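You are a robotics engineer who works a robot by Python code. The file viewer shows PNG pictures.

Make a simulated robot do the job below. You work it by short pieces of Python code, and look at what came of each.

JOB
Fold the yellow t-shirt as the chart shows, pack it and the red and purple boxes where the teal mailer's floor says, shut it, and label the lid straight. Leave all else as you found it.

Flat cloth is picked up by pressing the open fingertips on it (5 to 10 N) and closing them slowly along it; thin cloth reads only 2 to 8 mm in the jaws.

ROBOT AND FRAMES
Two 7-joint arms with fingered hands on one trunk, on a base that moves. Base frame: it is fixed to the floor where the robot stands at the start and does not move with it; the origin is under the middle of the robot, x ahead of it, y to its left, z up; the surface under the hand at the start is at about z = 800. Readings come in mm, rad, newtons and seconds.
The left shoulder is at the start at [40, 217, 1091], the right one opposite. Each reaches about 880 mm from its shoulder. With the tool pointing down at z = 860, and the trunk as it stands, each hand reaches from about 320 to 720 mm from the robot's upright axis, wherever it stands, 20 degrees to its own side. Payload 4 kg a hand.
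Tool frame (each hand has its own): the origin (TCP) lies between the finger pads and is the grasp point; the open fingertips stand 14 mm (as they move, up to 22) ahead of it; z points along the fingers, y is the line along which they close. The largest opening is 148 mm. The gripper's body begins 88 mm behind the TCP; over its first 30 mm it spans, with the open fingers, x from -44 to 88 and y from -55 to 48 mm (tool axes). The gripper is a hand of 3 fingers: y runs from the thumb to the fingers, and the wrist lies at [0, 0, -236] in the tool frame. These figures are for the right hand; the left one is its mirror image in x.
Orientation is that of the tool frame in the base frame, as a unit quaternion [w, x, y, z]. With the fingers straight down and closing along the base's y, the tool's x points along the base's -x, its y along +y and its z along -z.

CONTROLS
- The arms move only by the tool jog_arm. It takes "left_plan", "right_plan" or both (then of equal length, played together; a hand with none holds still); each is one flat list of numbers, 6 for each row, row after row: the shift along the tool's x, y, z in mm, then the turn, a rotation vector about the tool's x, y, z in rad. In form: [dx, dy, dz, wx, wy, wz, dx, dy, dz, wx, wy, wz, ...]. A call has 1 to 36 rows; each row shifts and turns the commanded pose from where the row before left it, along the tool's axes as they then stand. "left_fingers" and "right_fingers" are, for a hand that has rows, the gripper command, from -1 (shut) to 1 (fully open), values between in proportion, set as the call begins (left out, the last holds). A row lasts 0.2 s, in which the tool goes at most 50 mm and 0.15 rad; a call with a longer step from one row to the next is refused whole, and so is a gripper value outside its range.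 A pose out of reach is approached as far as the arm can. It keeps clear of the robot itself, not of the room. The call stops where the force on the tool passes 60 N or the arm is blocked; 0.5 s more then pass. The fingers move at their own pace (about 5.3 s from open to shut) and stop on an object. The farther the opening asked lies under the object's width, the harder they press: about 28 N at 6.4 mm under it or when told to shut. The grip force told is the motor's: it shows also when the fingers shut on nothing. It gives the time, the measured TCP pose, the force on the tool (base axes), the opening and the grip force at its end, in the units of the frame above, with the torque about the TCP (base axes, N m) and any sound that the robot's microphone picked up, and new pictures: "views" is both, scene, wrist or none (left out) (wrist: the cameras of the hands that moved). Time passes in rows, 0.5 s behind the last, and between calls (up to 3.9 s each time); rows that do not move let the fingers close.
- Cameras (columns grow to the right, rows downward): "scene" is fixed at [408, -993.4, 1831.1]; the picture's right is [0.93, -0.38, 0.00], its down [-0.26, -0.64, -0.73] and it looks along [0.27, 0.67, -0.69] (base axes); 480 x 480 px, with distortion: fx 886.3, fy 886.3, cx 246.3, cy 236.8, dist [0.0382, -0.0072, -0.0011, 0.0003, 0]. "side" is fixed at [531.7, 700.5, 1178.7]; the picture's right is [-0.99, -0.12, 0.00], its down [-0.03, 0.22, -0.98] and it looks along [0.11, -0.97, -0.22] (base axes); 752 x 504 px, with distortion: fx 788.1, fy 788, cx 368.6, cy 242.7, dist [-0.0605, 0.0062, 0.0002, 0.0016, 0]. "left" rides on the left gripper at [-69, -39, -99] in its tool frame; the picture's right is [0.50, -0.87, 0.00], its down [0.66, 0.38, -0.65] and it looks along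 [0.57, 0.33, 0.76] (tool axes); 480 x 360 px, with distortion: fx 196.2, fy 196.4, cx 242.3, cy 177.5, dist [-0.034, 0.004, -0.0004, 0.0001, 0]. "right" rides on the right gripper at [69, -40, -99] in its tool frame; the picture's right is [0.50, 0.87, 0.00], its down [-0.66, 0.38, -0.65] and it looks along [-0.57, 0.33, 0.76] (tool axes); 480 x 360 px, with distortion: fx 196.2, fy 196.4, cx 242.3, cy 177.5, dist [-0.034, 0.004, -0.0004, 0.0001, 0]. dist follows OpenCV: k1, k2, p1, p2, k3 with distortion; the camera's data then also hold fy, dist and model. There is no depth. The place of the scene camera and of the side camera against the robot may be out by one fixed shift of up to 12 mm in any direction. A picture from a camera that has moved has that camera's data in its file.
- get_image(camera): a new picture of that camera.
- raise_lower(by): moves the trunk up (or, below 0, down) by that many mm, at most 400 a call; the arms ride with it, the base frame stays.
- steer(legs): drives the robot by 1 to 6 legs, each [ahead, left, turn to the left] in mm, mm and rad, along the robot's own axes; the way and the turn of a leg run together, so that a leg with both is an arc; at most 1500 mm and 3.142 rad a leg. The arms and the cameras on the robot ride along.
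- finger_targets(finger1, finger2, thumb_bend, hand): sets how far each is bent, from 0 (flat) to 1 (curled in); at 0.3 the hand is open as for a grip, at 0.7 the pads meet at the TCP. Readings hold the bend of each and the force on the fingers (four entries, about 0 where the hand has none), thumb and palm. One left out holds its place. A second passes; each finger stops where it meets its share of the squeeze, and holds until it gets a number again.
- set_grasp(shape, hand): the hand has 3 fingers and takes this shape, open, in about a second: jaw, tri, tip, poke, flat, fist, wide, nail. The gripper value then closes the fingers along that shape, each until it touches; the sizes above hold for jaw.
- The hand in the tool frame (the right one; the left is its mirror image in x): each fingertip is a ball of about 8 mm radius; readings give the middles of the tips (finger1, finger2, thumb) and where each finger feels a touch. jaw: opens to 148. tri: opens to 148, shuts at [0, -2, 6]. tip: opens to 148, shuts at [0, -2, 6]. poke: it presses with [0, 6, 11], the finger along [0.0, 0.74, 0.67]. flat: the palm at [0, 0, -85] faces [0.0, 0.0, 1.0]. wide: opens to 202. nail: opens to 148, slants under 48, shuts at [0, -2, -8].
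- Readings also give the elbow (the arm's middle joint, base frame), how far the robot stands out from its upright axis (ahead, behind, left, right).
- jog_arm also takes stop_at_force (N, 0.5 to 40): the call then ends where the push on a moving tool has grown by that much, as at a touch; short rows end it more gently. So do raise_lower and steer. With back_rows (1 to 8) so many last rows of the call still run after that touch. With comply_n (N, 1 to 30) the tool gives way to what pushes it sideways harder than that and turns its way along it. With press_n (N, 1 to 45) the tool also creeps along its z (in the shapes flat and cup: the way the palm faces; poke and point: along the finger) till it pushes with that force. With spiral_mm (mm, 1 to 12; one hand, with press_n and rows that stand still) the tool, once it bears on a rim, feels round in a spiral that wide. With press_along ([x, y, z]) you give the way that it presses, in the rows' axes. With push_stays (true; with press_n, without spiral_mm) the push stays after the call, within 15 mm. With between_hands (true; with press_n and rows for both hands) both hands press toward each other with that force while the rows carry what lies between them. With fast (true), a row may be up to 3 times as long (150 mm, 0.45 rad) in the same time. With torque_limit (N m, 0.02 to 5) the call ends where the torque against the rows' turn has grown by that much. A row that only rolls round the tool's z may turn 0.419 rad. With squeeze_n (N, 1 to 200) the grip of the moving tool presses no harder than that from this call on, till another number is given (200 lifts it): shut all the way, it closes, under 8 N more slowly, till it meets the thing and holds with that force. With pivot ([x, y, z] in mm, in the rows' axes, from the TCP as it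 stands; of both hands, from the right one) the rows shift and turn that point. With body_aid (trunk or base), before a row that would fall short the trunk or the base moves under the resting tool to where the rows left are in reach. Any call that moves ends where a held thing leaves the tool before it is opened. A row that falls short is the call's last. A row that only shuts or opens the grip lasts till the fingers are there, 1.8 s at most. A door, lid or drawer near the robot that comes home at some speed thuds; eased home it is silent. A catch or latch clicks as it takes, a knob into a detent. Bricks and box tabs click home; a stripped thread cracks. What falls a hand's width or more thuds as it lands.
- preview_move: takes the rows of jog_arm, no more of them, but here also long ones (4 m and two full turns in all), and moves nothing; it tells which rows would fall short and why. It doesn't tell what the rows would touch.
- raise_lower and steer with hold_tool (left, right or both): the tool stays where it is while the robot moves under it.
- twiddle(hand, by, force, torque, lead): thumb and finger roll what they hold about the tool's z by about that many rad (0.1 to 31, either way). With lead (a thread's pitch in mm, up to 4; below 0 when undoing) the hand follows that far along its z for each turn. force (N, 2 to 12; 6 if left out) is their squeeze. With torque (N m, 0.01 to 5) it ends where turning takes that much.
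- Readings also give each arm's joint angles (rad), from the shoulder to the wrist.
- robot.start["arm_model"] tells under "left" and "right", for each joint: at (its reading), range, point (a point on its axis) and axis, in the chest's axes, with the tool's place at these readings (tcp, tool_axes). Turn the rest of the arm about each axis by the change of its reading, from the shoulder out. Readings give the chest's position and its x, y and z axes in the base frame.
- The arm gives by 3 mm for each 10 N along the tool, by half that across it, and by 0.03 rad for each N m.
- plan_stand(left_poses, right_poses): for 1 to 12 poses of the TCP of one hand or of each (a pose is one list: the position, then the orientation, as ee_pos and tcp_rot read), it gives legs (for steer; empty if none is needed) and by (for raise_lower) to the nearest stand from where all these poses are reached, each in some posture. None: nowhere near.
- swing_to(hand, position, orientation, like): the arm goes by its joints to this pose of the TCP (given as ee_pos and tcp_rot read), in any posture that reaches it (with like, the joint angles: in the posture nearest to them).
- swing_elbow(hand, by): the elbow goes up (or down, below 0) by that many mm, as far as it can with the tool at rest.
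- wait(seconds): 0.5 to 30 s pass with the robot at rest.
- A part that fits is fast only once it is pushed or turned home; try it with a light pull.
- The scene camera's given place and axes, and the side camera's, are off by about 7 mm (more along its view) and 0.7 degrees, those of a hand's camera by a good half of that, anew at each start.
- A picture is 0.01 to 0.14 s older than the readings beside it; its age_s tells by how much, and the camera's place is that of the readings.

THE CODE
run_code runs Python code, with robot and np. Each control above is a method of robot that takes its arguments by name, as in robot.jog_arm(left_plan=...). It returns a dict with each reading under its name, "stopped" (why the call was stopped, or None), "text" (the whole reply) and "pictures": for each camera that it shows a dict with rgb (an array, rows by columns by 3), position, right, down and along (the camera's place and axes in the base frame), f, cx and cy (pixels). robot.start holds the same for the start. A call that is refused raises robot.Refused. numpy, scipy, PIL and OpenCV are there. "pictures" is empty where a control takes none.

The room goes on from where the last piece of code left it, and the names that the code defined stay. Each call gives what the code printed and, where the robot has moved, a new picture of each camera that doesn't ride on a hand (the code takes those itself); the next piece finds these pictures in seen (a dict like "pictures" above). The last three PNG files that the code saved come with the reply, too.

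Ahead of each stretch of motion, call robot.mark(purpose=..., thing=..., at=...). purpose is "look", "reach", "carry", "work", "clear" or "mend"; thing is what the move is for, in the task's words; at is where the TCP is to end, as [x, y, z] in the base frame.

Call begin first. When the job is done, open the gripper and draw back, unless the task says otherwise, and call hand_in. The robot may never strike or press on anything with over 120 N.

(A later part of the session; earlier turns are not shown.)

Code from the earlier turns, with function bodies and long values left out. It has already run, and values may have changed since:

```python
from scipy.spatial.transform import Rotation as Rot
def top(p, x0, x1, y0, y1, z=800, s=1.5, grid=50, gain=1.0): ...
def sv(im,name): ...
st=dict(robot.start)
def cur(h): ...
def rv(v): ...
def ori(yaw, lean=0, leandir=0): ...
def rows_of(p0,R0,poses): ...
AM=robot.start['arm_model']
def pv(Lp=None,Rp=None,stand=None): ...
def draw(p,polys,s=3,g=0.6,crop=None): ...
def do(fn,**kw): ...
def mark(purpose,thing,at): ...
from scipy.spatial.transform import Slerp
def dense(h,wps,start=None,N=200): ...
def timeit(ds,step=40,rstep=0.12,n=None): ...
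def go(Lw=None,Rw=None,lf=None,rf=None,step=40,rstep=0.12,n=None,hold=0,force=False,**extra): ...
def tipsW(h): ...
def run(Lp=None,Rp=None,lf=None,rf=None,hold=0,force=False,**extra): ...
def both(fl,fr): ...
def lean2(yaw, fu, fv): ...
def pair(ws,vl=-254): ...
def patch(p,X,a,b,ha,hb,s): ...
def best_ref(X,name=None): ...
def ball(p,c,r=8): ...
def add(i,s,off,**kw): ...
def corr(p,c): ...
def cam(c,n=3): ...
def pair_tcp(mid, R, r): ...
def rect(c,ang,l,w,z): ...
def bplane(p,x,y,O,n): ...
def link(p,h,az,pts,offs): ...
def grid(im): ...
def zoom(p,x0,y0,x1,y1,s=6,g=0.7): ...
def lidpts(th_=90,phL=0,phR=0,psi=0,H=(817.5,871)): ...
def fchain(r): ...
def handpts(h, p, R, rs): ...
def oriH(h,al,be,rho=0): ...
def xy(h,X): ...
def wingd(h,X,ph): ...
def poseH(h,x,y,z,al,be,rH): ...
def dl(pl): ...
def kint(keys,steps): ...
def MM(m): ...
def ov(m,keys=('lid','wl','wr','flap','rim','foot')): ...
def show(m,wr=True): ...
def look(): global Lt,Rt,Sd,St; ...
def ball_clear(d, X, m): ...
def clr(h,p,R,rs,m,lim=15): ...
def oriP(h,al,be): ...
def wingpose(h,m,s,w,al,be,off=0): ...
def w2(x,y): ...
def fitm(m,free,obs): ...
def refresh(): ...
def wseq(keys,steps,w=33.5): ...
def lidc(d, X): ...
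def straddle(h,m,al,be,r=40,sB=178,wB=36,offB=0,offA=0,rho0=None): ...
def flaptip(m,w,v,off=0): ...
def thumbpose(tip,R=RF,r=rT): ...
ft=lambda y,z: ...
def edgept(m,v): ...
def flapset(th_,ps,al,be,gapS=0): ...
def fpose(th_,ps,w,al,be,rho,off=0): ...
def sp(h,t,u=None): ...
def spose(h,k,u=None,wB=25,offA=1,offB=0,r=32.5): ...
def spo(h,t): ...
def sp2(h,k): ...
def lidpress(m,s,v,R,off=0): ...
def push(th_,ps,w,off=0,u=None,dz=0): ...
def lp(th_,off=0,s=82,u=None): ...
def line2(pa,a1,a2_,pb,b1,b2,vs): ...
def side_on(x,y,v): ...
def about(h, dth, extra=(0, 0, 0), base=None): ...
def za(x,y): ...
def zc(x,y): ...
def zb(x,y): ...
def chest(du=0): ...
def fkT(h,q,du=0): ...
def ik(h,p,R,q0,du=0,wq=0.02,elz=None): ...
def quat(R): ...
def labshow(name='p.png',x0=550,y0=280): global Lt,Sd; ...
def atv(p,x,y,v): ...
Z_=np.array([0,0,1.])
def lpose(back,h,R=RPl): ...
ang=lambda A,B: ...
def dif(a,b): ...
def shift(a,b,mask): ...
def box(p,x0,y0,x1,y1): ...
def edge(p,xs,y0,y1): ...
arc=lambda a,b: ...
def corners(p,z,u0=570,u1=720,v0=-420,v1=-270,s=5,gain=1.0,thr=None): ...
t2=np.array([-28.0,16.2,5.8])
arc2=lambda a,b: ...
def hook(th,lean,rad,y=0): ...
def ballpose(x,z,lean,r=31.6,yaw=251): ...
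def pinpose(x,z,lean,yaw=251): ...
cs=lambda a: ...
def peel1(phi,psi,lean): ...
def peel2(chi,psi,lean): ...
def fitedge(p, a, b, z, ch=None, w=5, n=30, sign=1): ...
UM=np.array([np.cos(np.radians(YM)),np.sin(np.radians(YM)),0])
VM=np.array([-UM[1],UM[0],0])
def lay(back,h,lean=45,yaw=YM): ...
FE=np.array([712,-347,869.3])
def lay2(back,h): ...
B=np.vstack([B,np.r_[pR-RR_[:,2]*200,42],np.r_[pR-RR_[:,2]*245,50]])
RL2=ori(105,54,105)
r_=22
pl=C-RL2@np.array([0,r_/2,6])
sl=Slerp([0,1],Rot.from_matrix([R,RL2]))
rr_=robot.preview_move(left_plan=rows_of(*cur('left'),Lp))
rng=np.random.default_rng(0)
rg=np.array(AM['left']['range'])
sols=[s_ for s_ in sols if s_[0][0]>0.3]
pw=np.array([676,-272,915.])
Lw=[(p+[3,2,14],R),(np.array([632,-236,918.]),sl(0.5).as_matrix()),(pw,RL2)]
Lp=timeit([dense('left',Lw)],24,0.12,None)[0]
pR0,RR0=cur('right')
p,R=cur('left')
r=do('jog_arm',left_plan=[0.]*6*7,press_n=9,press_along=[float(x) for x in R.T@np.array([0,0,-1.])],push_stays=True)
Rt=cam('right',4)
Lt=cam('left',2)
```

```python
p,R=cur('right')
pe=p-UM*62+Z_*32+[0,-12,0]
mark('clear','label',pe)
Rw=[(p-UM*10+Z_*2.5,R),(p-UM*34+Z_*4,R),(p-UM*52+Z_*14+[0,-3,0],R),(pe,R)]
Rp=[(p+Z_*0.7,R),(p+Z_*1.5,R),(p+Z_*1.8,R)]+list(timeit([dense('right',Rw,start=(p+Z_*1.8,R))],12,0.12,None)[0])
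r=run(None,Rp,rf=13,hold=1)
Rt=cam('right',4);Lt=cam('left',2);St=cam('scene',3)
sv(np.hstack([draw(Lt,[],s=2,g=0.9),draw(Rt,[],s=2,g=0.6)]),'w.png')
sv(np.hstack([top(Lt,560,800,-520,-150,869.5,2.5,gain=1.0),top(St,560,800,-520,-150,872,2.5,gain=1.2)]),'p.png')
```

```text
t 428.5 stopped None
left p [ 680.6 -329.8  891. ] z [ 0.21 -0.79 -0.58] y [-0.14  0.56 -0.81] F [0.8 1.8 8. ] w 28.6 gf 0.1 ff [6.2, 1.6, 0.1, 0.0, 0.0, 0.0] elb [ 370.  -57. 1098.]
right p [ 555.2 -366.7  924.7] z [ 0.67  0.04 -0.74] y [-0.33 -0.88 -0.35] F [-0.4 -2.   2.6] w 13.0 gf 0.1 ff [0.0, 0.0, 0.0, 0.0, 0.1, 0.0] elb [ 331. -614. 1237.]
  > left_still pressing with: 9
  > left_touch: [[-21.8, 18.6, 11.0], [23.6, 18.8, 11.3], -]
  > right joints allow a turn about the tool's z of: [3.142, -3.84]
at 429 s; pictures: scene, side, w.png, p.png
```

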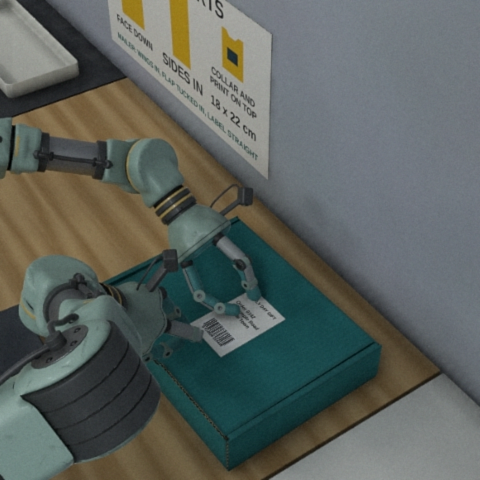

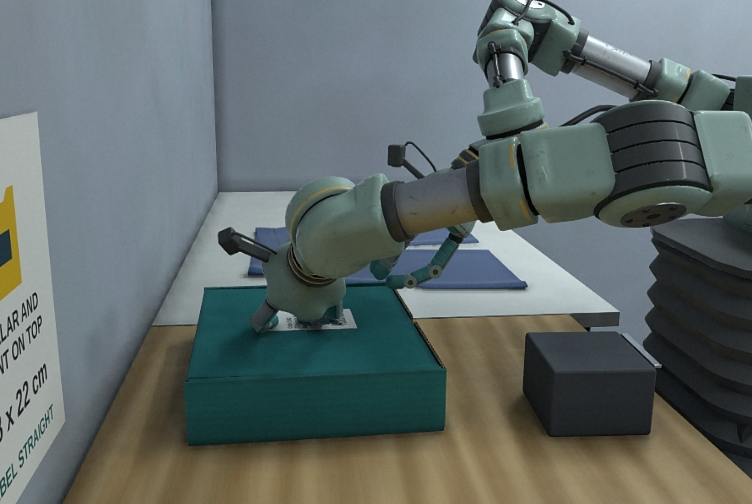

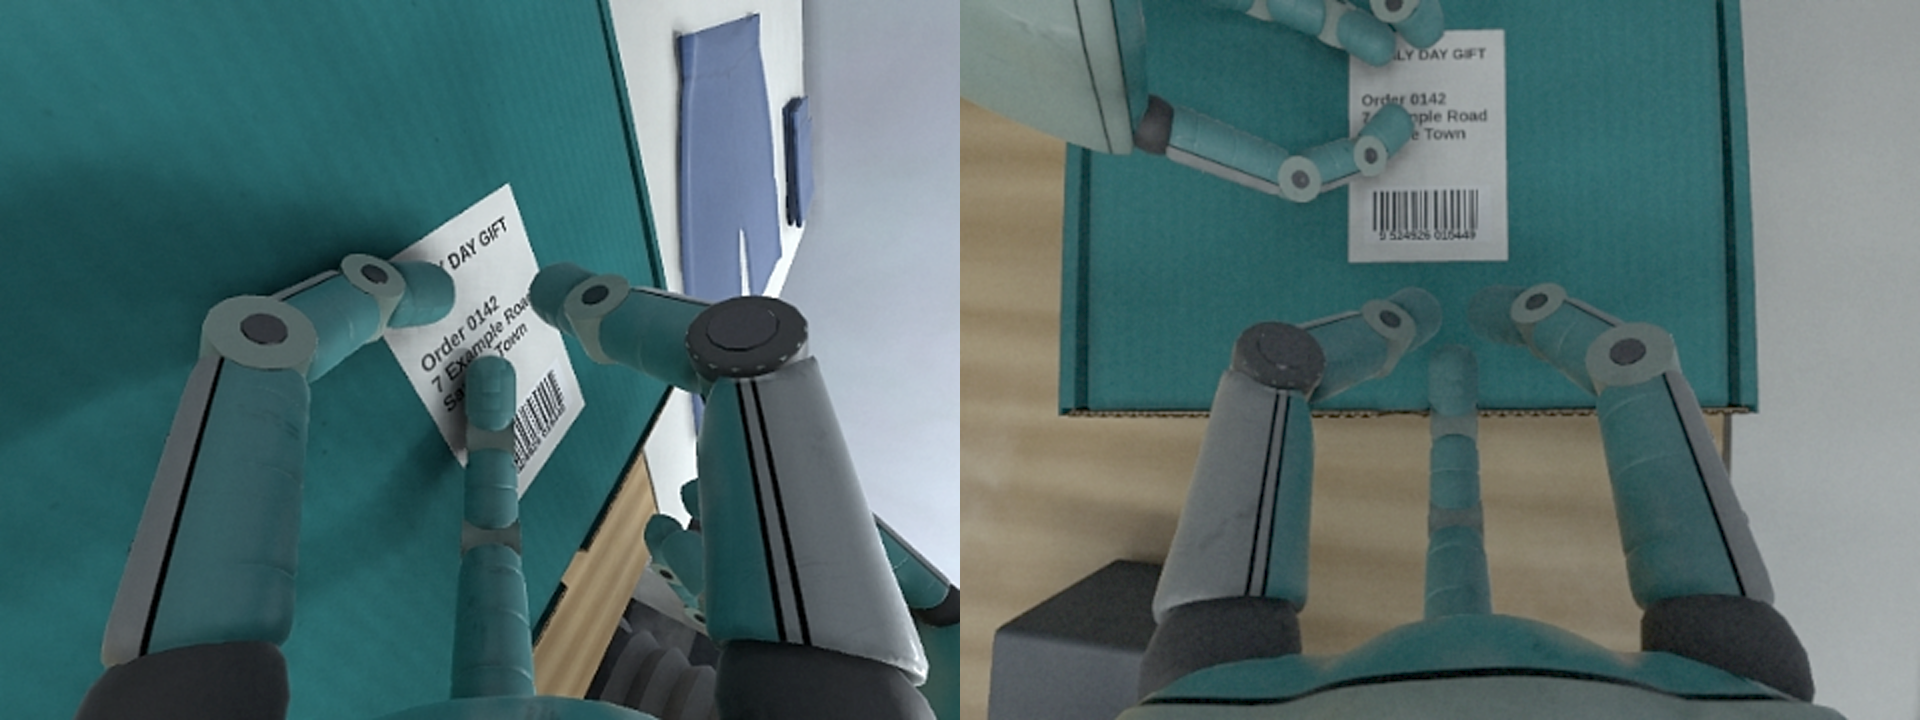

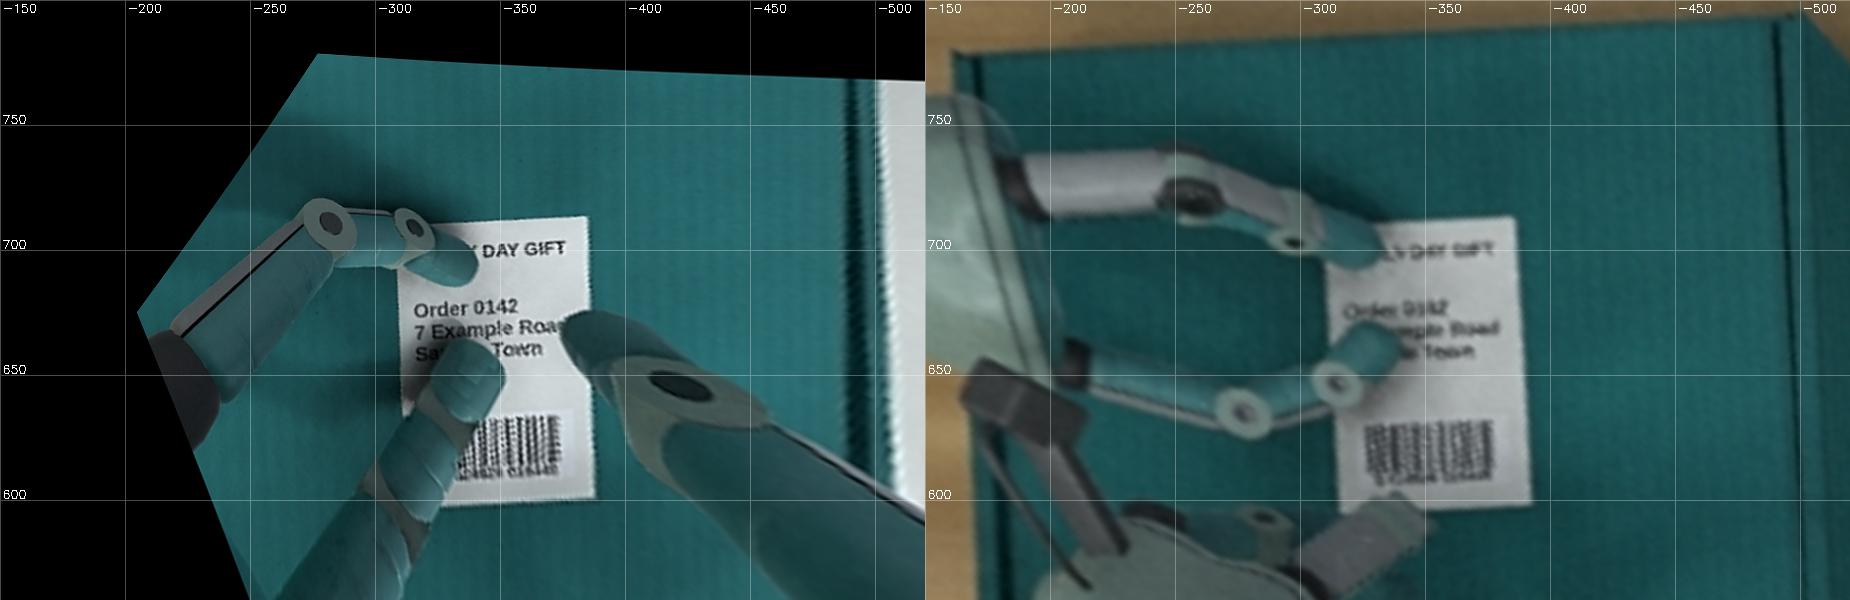

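```python
p,R=cur('left');Cc=tipsW('left')[:2].mean(0)
Q=rv(np.array([-0.243,0.97,0])*np.radians(-0.9));R2=Q@R;p2=Cc+Q@(p-Cc)
St0,Rt0=St,Rt
Lp=[(p+(p2-p)*k-VM*21*k,Slerp([0,1],Rot.from_matrix([R,R2]))(k).as_matrix()) for k in (0.08,0.25,0.45,0.65,0.85,1)]
mark('work','label',Lp[-1][0])
r=run(Lp,None,press_n=9,press_along=[float(x) for x in R.T@np.array([0,0,-1.])],push_stays=True)
print(tipsW('left'))
Rt=cam('right',4);St=cam('scene',3)
print('label near end',shift(Rt0,Rt,box(Rt,190,90,280,137)),'lid right',shift(Rt0,Rt,box(Rt,360,60,405,215)),'scene mailer',shift(St0,St,box(St,300,290,390,400)))
sv(draw(Rt,[],s=2,g=0.6),'w.png')
```

```text
t 430.4 stopped None
left p [ 682.1 -349.6  891.1] z [ 0.23 -0.78 -0.58] y [-0.13  0.57 -0.81] F [1.6 4.  8.8] w 28.2 gf 0.0 ff [6.9, 1.5, 0.0, 0.0, 0.0, 0.1] elb [ 371.  -69. 1098.]
right p [ 555.4 -366.9  924.8] z [ 0.67  0.05 -0.74] y [-0.33 -0.88 -0.35] F [-0.4 -2.   2.5] w 13.0 gf 0.0 ff [0.1, 0.1, 0.1, 0.1, 0.1, 0.0] elb [ 331. -614. 1237.]
  > left_still pressing with: 9
  > left_touch: [[-24.2, 18.2, 11.0], [22.0, 17.2, 10.4], -]
  > left joints allow a turn about the tool's z of: [1.396, -4.887]
[[ 702.47548436 -342.75912949  879.17594035]
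 [ 664.07278427 -352.36543942  877.89866406]
 [ 686.29952456 -367.32172817  905.58876054]]
label near end [-0.18   0.144] lid right [-0.237  0.017] scene mailer [-0.014 -0.001]
at 430 s; pictures: scene, side, w.png
```

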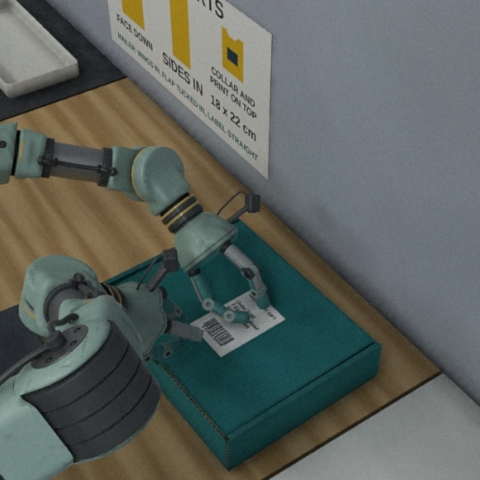

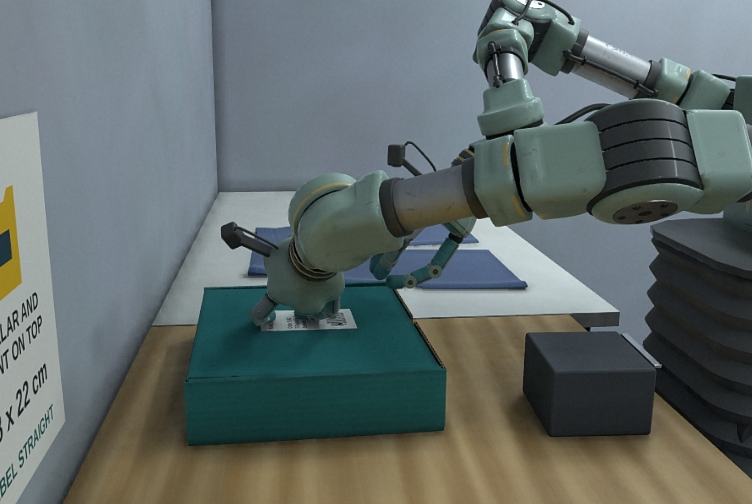

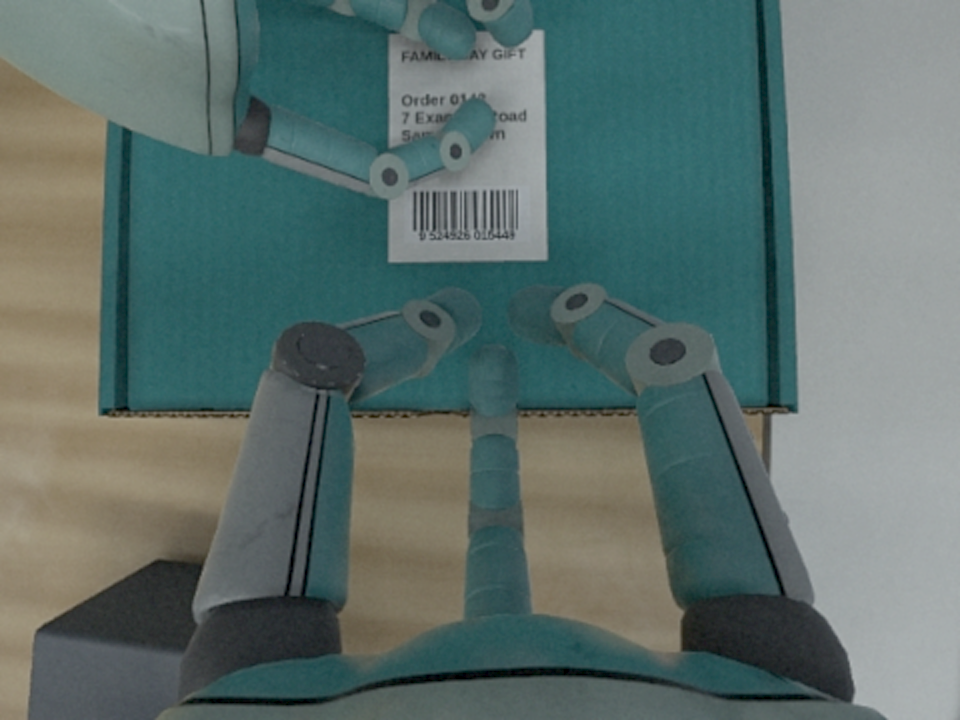

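```python
RN3=ori(240+2.85,16,180+2.85)
pr=np.array([500,-405,955.])
p,R=cur('left');tf=tipsW('left')[0];Cc=tipsW('left')[:2].mean(0)
Q=rv(np.array([-0.243,0.97,0])*np.radians(-0.9));R2=Q@R;p2=Cc+Q@(p-Cc)
s0=(FE-tf)@UM;w0=(tf-FE)@VM;print(s0,w0)
def wp(s_,w_): return p2-UM*(s_-s0)+VM*(w_-w0)-Z_*0.008*(s_-s0),R2
Lw=[wp(15,-23),wp(52,-23),wp(57,0),wp(60,26),wp(93,26),wp(96,0),wp(96,-25)]
Lp=timeit([dense('left',Lw)],9,0.12,None)[0];print(len(Lp))
B=np.vstack(handpts('right',pr,RN3,(32,32,32)))
print(min((np.linalg.norm(A[:,None,:3]-B[None,:,:3],axis=2)-A[:,None,3]-B[None,:,3]).min() for A in [np.vstack(handpts('left',a,Ra,(22,)*3)) for a,Ra in Lp]))
pv(Lp,None)
mark('clear','label',pr)
r=go(None,[(pr,RN3)],step=20,rf=48)
mark('work','label',Lp[-1][0])
p_,R_=cur('left')
r=run([(a+(p_-p),b) for a,b in Lp],None,press_n=10,press_along=[float(x) for x in R.T@np.array([0,0,-1.])])
print(tipsW('left'),r['left_finger forces'])
St=cam('scene',3);Lt=cam('left',3)
print('scene mailer',shift(St0,St,box(St,300,290,390,400)))
sv(np.hstack([top(Lt,560,800,-520,-150,869.5,2.5,gain=1.0),top(St,560,800,-520,-150,872,2.5,gain=1.2)]),'p.png')
```

```text
9.301873116818157 4.709197100613003
25
33.873579438971944
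['every row is in reach']
rows 6
t 432.2 stopped None
left p [ 682.5 -349.6  890.8] z [ 0.23 -0.78 -0.58] y [-0.13  0.57 -0.81] F [3.5 3.3 8.4] w 28.6 gf 0.0 ff [5.7, 2.3, 0.0, 0.0, 0.0, 0.0] elb [ 372.  -69. 1099.]
right p [ 499.9 -405.1  955.6] z [ 0.27  0.01 -0.96] y [-0.44 -0.89 -0.14] F [-0.3 -0.6  0.6] w 48.8 gf 0.0 ff [0.1, 0.0, 0.1, 0.0, 0.0, 0.1] elb [ 306. -644. 1268.]
  > left_still pressing with: 9
  > left_touch: [[-23.4, 18.0, 11.5], [22.4, 18.4, 10.8], -]
  > right joints allow a turn about the tool's z of: [3.84, -2.793]
t 437.9 stopped None
left p [ 594.4 -382.9  889.5] z [ 0.23 -0.78 -0.59] y [-0.12  0.58 -0.81] F [0.9 4.5 8.6] w 28.8 gf 0.1 ff [2.7, 5.9, 0.0, 0.0, 0.0, 0.0] elb [ 359.  -18. 1145.]
right p [ 499.9 -404.2  955.5] z [ 0.27  0.01 -0.96] y [-0.44 -0.89 -0.13] F [-0.5 -0.8  0.7] w 48.8 gf 0.0 ff [0.1, 0.0, 0.1, 0.0, 0.1, 0.0] elb [ 307. -643. 1268.]
  > left_touch: [[-22.3, 19.1, 11.3], [24.1, 17.8, 10.4], -]
  > left joints allow a turn about the tool's z of: [2.094, -5.061]
[[ 612.96520635 -376.28488007  878.65585993]
 [ 573.78966642 -386.76409516  876.57664793]
 [ 598.39478601 -400.85071065  903.85035971]] [2.7, 5.9, 0.0, 0.0, 0.0, 0.0]
scene mailer [-1.177  1.673]
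at 438 s; pictures: scene, side, p.png
```

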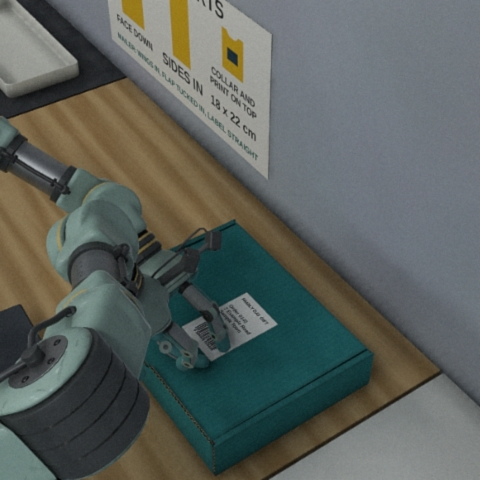

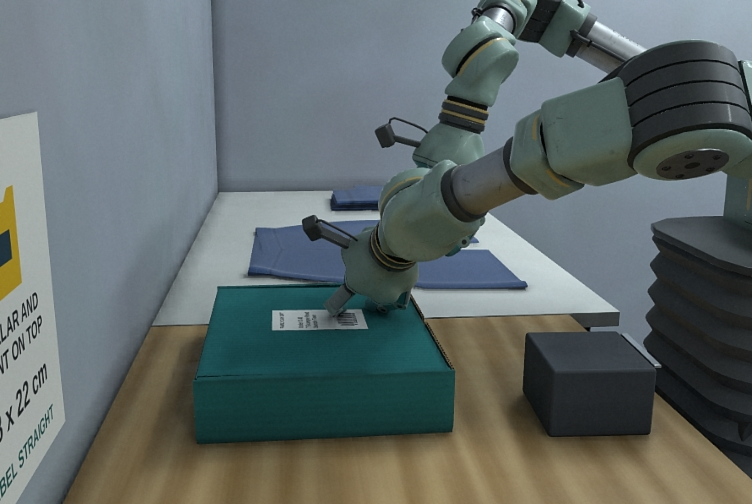

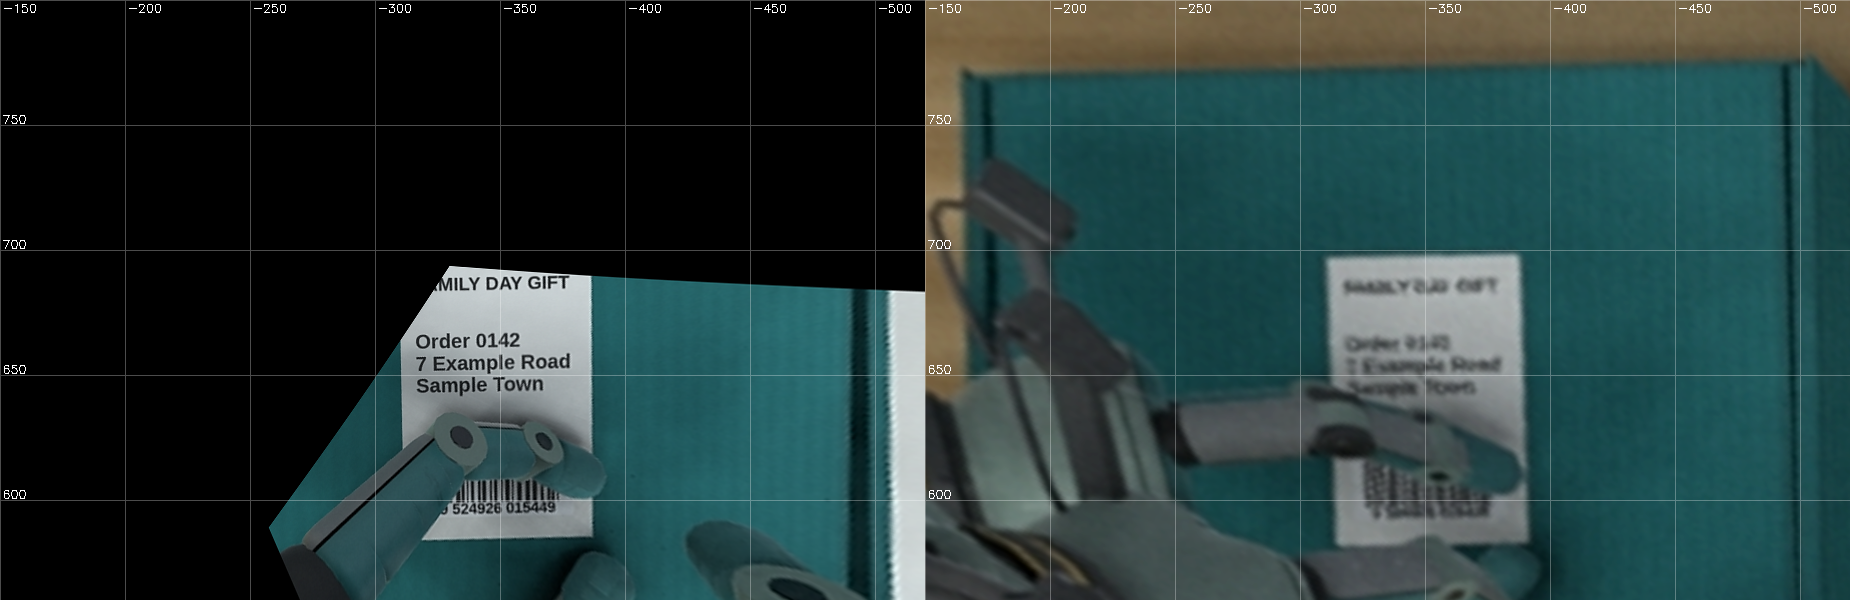

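```python
p,R=cur('left')
pe=np.array([500,-130,1010.]);RLe=ori(125,40,125)
mark('clear','label',pe)
YM=1.0;UM=np.array([np.cos(np.radians(YM)),np.sin(np.radians(YM)),0]);VM=np.array([-UM[1],UM[0],0])
RN3=ori(240+YM,16,180+YM)
tgt=np.array([573.5,-350,880.5])-RN3@t2
Lp=timeit([dense('left',[(p+[0,6,22],R),(np.array([570,-270,965.]),Rot.from_matrix([R,RLe]).mean().as_matrix()),(pe,RLe)])],40,0.12,10)[0]
pr,Rr=cur('right')
Rp=[(pr,Rr)]*4+list(timeit([dense('right',[(tgt+[-10,-6,26],RN3),(tgt,RN3)])],25,0.12,9)[0])
Lp=list(Lp)+[Lp[-1]]*(len(Rp)-len(Lp))
for i,((a,Ra),(b,Rb)) in enumerate(zip(Lp,Rp)):
    A=np.vstack(handpts('left',a,Ra,(22+3*i,)*3));B=np.vstack(handpts('right',b,Rb,(32,)*3))
    print((np.linalg.norm(A[:,None,:3]-B[None,:,:3],axis=2)-A[:,None,3]-B[None,:,3]).min().round(),(A[:,2]-A[:,3]).min().round(),end=' | ')
r=run(Lp,Rp,lf=110)
print(tipsW('right'))
St=cam('scene',3);Rt=cam('right',4)
sv(np.hstack([top(Rt,540,760,-520,-150,869.5,2.5,gain=1.8),top(St,540,760,-520,-150,872,2.5,gain=1.2)]),'p.png')
```

```text
31.0 880.0 | 34.0 899.0 | 47.0 915.0 | 60.0 929.0 | 68.0 942.0 | 74.0 953.0 | 90.0 963.0 | 116.0 972.0 | 135.0 978.0 | 135.0 980.0 | 127.0 979.0 | 123.0 978.0 | 121.0 977.0 | t 441.4 stopped None
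left p [ 499.5 -130.5 1004.2] z [ 0.37 -0.53 -0.76] y [-0.44  0.63 -0.64] F [1.  1.2 0.3] w 111.8 gf 0.1 ff [0.0, 0.0, 0.1, 0.1, 0.0, 0.1] elb [ 195.  147. 1284.]
right p [ 603.8 -349.   895. ] z [ 0.28 -0.   -0.96] y [-0.47 -0.87 -0.13] F [-0.6 -1.2  0.9] w 48.8 gf 0.2 ff [0.0, 0.1, 0.1, 0.0, 0.0, 0.1] elb [ 356. -553. 1198.]
  > left joints allow a turn about the tool's z of: [2.618, -3.665]
  > right joints allow a turn about the tool's z of: [3.491, -2.618]
[[ 621.42067435 -376.6922654   893.67248406]
 [ 574.21917266 -349.03411012  880.77734217]
 [ 620.20959082 -320.99814107  893.58421053]]
at 441 s; pictures: scene, side, p.png
```

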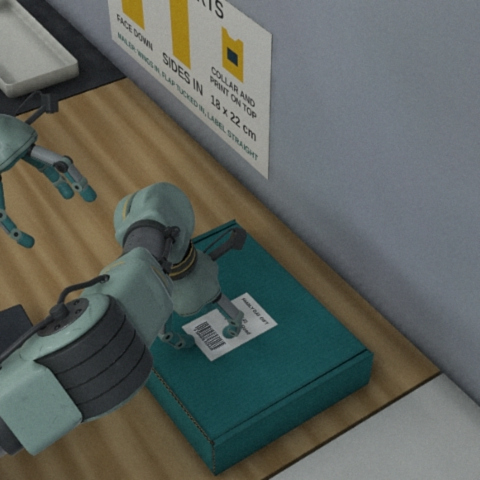

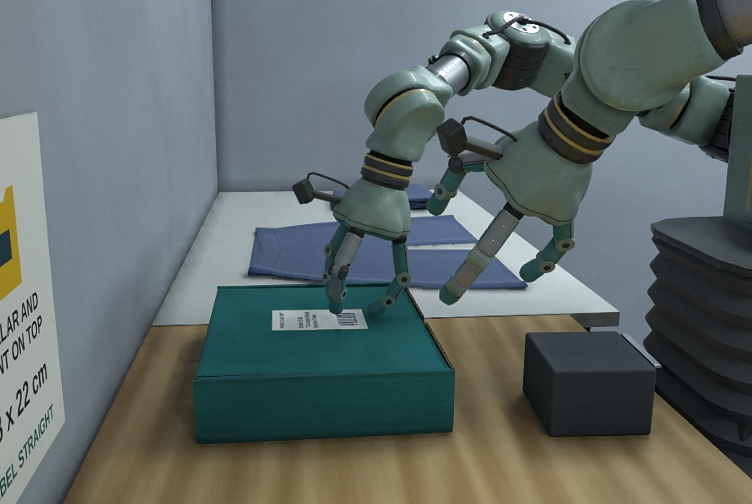

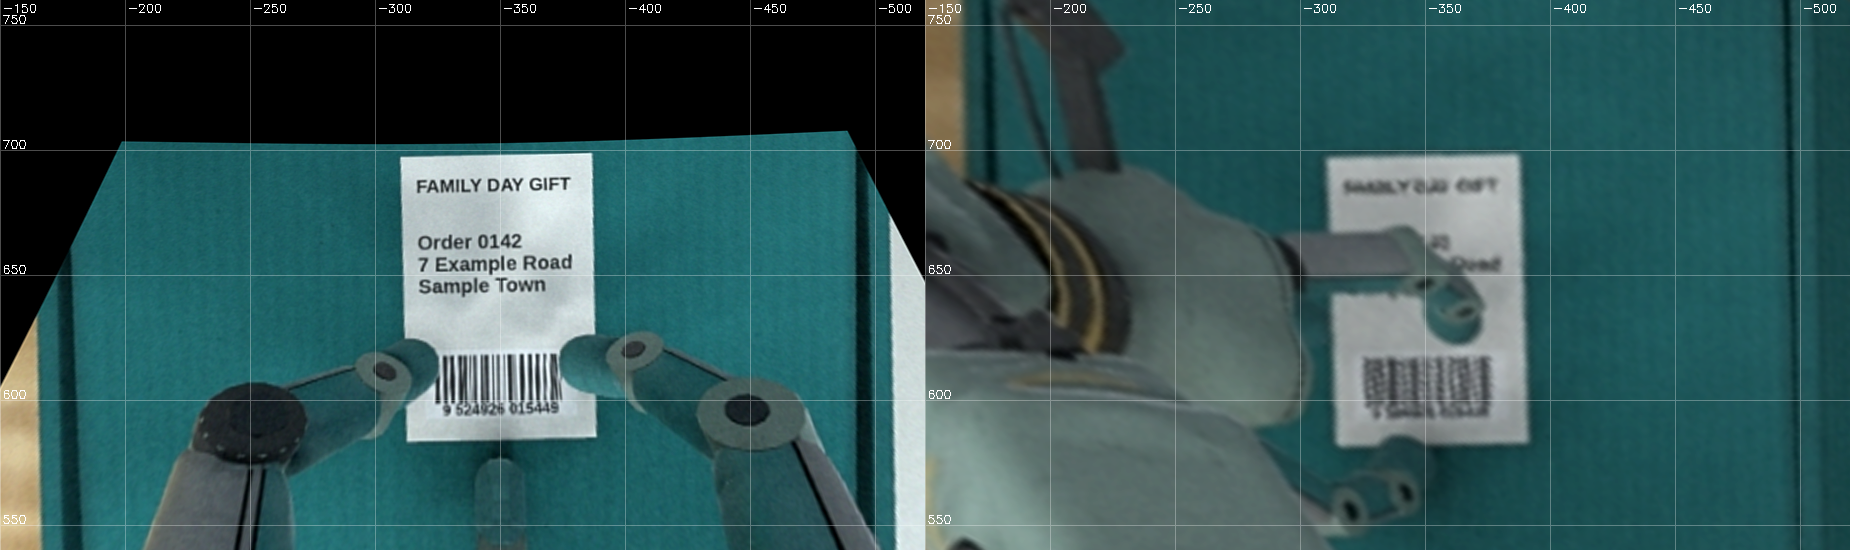

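```python
p,R=cur('right')
mark('work','label',p+UM*14-Z_*4.6)
r=run(None,[(p+[0,0,-2],R),(p+[0,0,-3.7],R),(p+[0,0,-4.7],R)],hold=1)
if r['right_finger forces'][1]<1.0:
    p,R=cur('right');r=run(None,[(p+[0,0,-0.5],R),(p+[0,0,-1.0],R)],hold=1)
print(r['right_finger forces'])
St0=cam('scene',3);Rt0=cam('right',3)
if r['right_finger forces'][1]>0.5:
    p,R=cur('right')
    r=run(None,[(p+UM*k,R) for k in (1,3.5,6,8,10,12,14)],hold=2)
St=cam('scene',3);Rt=cam('right',4)
sv(np.vstack([np.hstack([top(a,560,820,-520,-150,869.5,2,gain=1.8),top(b,560,820,-520,-150,872,2,gain=1.2)]) for a,b in ((Rt0,St0),(Rt,St))]),'p.png')
for S_ in (St0,St): print('hinge',fitedge(S_,(368,346) if S_ is St0 else (371,344),(280,267) if S_ is St0 else (283,265),872,w=7))
```

```text
t 442.4 stopped None
left p [ 499.5 -130.5 1004.1] z [ 0.37 -0.53 -0.76] y [-0.44  0.63 -0.64] F [ 0.7  1.4 -0.3] w 111.8 gf 0.2 ff [0.0, 0.0, 0.0, 0.0, 0.0, 0.0] elb [ 195.  147. 1284.]
right p [ 603.6 -349.7  890.5] z [ 0.28 -0.   -0.96] y [-0.47 -0.87 -0.13] F [-0.6 -1.2  0.7] w 48.8 gf 0.1 ff [0.0, 0.1, 0.0, 0.0, 0.0, 0.1] elb [ 356. -554. 1196.]
  > right joints allow a turn about the tool's z of: [3.491, -2.618]
t 443.4 stopped None
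left p [ 500.2 -130.8 1004.3] z [ 0.37 -0.53 -0.76] y [-0.44  0.63 -0.64] F [1.  1.5 0.2] w 111.8 gf 0.1 ff [0.0, 0.0, 0.1, 0.0, 0.0, 0.0] elb [ 196.  147. 1284.]
right p [ 602.9 -349.8  890.2] z [ 0.28 -0.   -0.96] y [-0.47 -0.87 -0.13] F [-0.5 -1.2  1.8] w 48.6 gf 0.1 ff [0.0, 1.5, 0.0, 0.1, 0.0, 0.0] elb [ 357. -554. 1196.]
  > right_touch: [-, [-27.2, 13.9, 14.8], -]
  > right joints allow a turn about the tool's z of: [3.491, -2.618]
[0.0, 1.5, 0.0, 0.1, 0.0, 0.0]
t 445.8 stopped None
left p [ 499.9 -130.9 1004.5] z [ 0.37 -0.53 -0.76] y [-0.44  0.63 -0.64] F [0.9 1.2 0.2] w 111.8 gf 0.1 ff [0.1, 0.1, 0.0, 0.0, 0.0, 0.1] elb [ 196.  147. 1284.]
right p [ 616.3 -349.3  891. ] z [ 0.27  0.   -0.96] y [-0.47 -0.87 -0.13] F [-3.4 -0.8  2.8] w 48.0 gf 0.1 ff [0.1, 5.1, 0.0, 0.1, 0.0, 0.0] elb [ 358. -545. 1189.]
  > left_mean force: [0.33, 1.41, 0.24]
  > right_mean force: [-2.82, -1.4, 2.8]
  > right_touch: [-, [-28.3, 15.5, 14.0], -]
  > right joints allow a turn about the tool's z of: [3.491, -2.443]
hinge (array([ 774.6, -396.4,  872. ]), 90.98, 0.2)
hinge (array([ 780.4, -395.8,  872. ]), 90.67, 0.17)
at 446 s; pictures: scene, side, p.png
```

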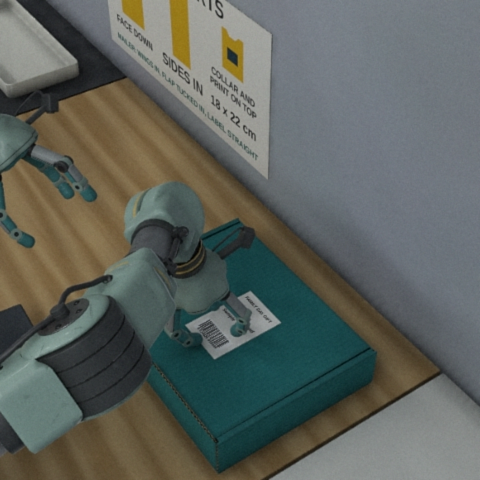

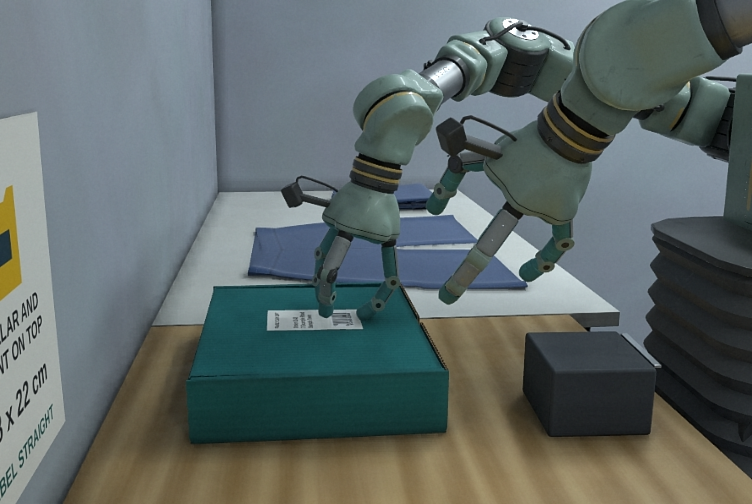

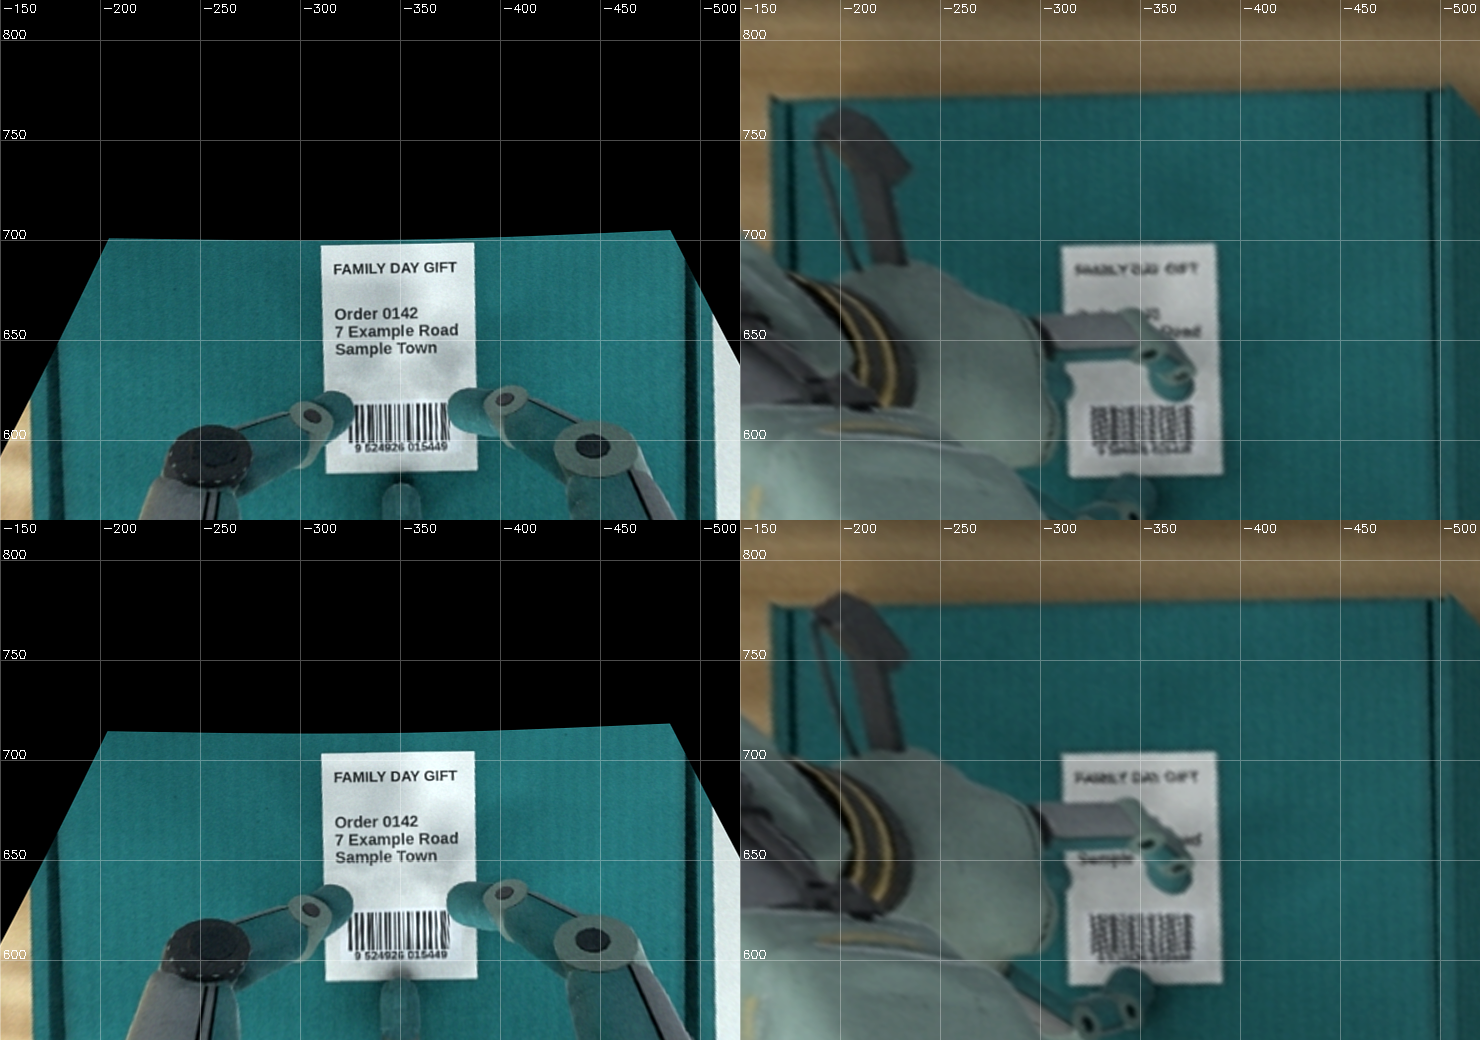

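```python
p,R=cur('right')
mark('mend','teal mailer',p+UM*28)
r=run(None,[(p+UM*k,R) for k in (1.5,5,9.5,14,18.5,23,26.5,28)],hold=1)
St=cam('scene',3);Rt=cam('right',4)
sv(np.hstack([top(Rt,560,840,-520,-150,869.5,2,gain=1.8),top(St,560,840,-520,-150,872,2,gain=1.2)]),'p.png')
```

```text
t 447.8 stopped None
left p [ 499.8 -130.8 1004.6] z [ 0.37 -0.53 -0.76] y [-0.44  0.63 -0.64] F [0.4 1.7 0.2] w 111.8 gf 0.0 ff [0.0, 0.0, 0.0, 0.0, 0.1, 0.0] elb [ 196.  147. 1284.]
right p [ 643.9 -348.6  890.5] z [ 0.27  0.   -0.96] y [-0.47 -0.87 -0.13] F [-3.1 -1.4  4.1] w 48.3 gf 0.0 ff [0.0, 8.2, 0.0, 0.0, 0.0, 0.0] elb [ 363. -525. 1173.]
  > right_touch: [-, [-26.8, 17.5, 15.0], -]
  > right joints allow a turn about the tool's z of: [3.665, -2.269]
at 448 s; pictures: scene, side, p.png
```

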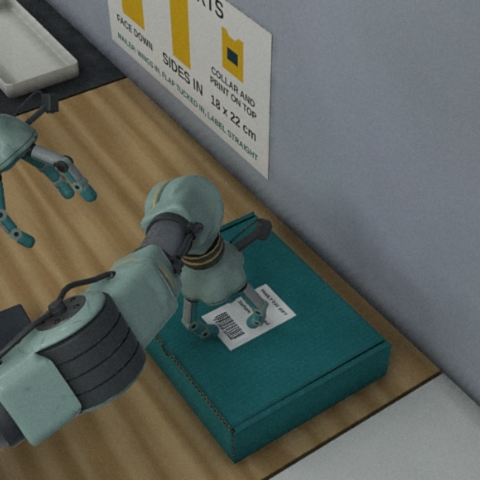

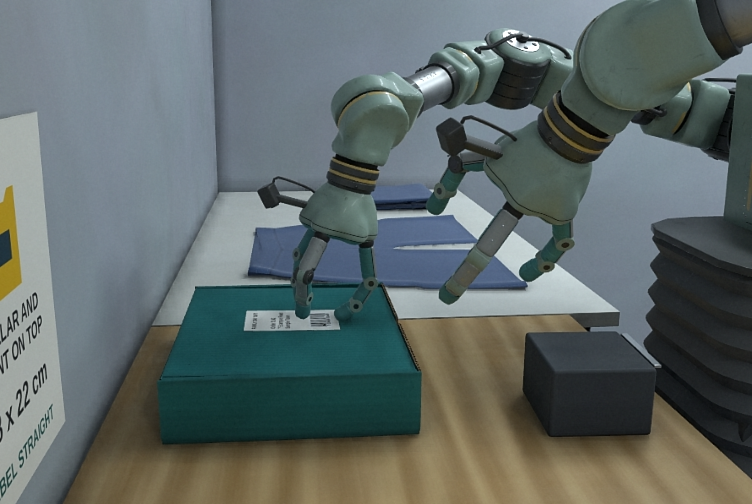

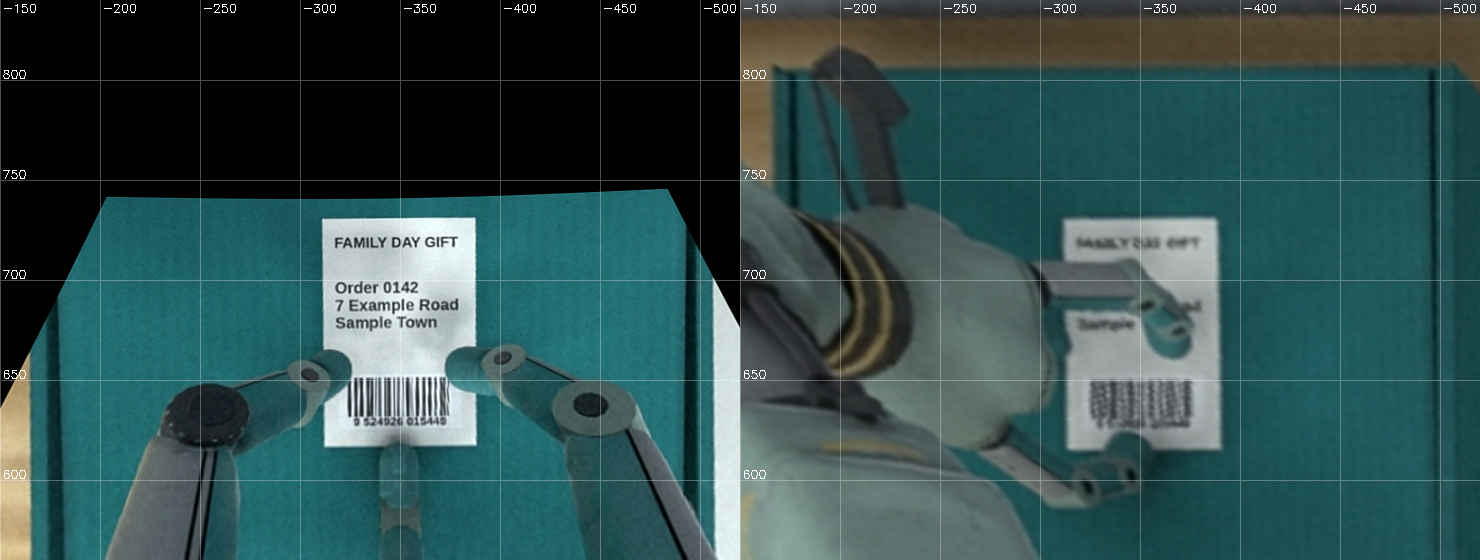

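```python
print(cur('right')); print(cur('left')); print(UM,VM); print(tipsW('right'))
```

```text
(array([ 643.89454883, -348.59074857,  890.5       ]), array([[ 0.83977948, -0.46905096,  0.2734257 ],
       [-0.48787266, -0.87291428,  0.00096614],
       [ 0.23822403, -0.13420827, -0.96189264]]))
(array([ 499.83209616, -130.77876605, 1004.6       ]), array([[-0.81799903, -0.43869832,  0.37205022],
       [-0.57521562,  0.62625554, -0.52624233],
       [-0.00213688, -0.64447481, -0.76462255]]))
[0.9998477  0.01745241 0.        ] [-0.01745241  0.9998477   0.        ]
[[ 661.4210101  -376.33761702  889.00854214]
 [ 614.19428306 -348.57078068  876.443549  ]
 [ 660.30253034 -320.64150841  889.05843242]]
at 448 s; pictures: none, as the robot has not moved
```

```python
p,R=cur('right')
end=np.array([480,-520,1010.])
mark('clear','label on the lid',end)
ps=[(p-3*UM+0.7*Z_,R),(p-8*UM+2.5*Z_,R),(p-14*UM+10*Z_,R),(p-24*UM+28*Z_,R)]
r=run(None,ps)
pr=cam('right'); sv(zoom(pr,0,0,480,360,2,1.0),'r1')
```

```text
t 449.2 stopped None
left p [ 500.4 -130.8 1004.3] z [ 0.37 -0.53 -0.76] y [-0.44  0.63 -0.64] F [0.6 1.6 0.2] w 111.8 gf 0.0 ff [0.1, 0.0, 0.0, 0.0, 0.0, 0.1] elb [ 195.  147. 1284.]
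right p [ 621.4 -349.2  916.8] z [ 0.28  0.   -0.96] y [-0.47 -0.87 -0.14] F [-0.6 -1.5 -1.9] w 49.0 gf 0.0 ff [0.1, 2.5, 0.0, 0.0, 0.0, 0.1] elb [ 355. -544. 1202.]
  > right_touch: [-, [-32.2, 11.7, 15.4], -]
  > right joints allow a turn about the tool's z of: [3.491, -2.443]
Traceback (most recent call last):
  File "code206", line 6, in <module>
    pr=cam('right'); sv(zoom(pr,0,0,480,360,2,1.0),'r1')
                     ~~^^^^^^^^^^^^^^^^^^^^^^^^^^^^^^^^^
  File "code2", line 45, in sv
    def sv(im,name): Image.fromarray(im).save(name)
                     ~~~~~~~~~~~~~~~~~~~~~~~~^^^^^^
ValueError: unknown file extension:
at 449 s; pictures: scene, side
```

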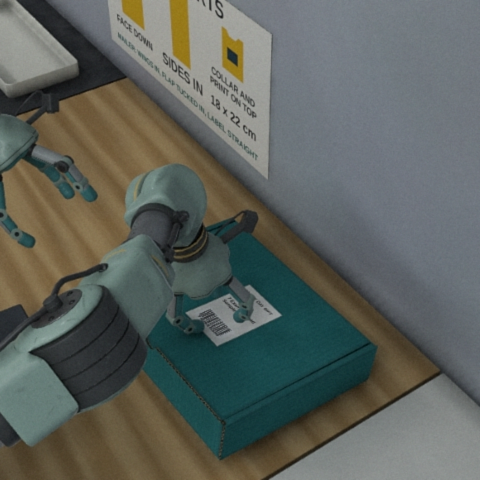

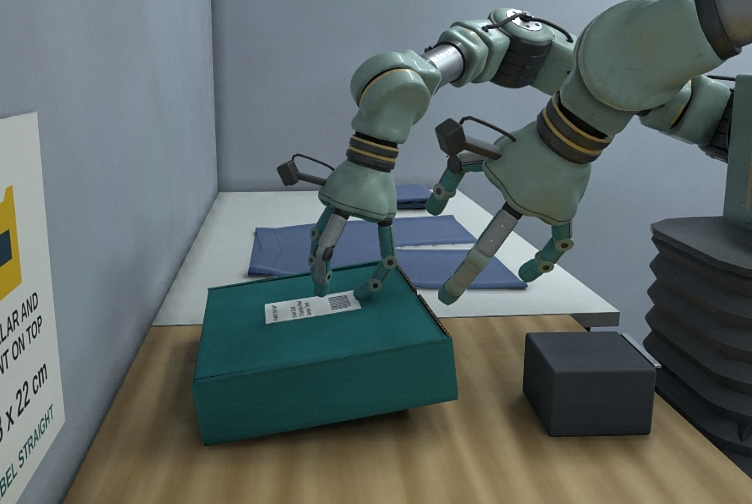

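```python
pr=cam('right'); sv(zoom(pr,0,0,480,360,2,1.0),'r1.png')
psd=cam('side',5); sv(zoom(psd,240,230,440,350,5,1.2),'s1.png')
psc=cam('scene',5); sv(zoom(psc,150,260,310,380,6,1.2),'c1.png')
print(tipsW('right')); print({k:v for k,v in st.items() if k.startswith('right')})
```

```text
[[ 638.95968105 -376.93819406  915.48516425]
 [ 591.29412077 -349.95203634  901.21100387]
 [ 637.73949947 -321.24420481  915.45836175]]
{'right_ee_pos': [680.4, -212.4, 916.8], 'right_tcp_rot': [-0.05, 0.979, -0.147, 0.133], 'right_contact_force': [-0.3, -1.6, -1.9], 'right_ft_torque': [0.3, -0.09, 0.02], 'right_grip_width': 49.0, 'right_grip_force': 0.0, 'right_shape': 'jaw', 'right_bend': [0.57, 0.56, 0.57], 'right_finger forces': [0.1, 2.5, 0.0, 0.0, 0.0, 0.1], 'right_fingertips': [[27.9, 16.2, 6.2], [-28.7, 16.8, 6.5], [-0.2, -31.9, 5.9]], 'right_joint angles': [1.923, 0.099, -2.091, 1.138, -1.655, 1.344, -0.485], 'right_elbow': [460.0, -458.0, 1202.0], 'right_mean force': [-2.82, -1.4, 2.8], "right joints allow a turn about the tool's z of": [3.491, -2.443], 'right_touch': [None, [-32.2, 11.7, 15.4], None], 'right_still pressing with': 5.5}
at 449 s; pictures: r1.png, s1.png, c1.png
```

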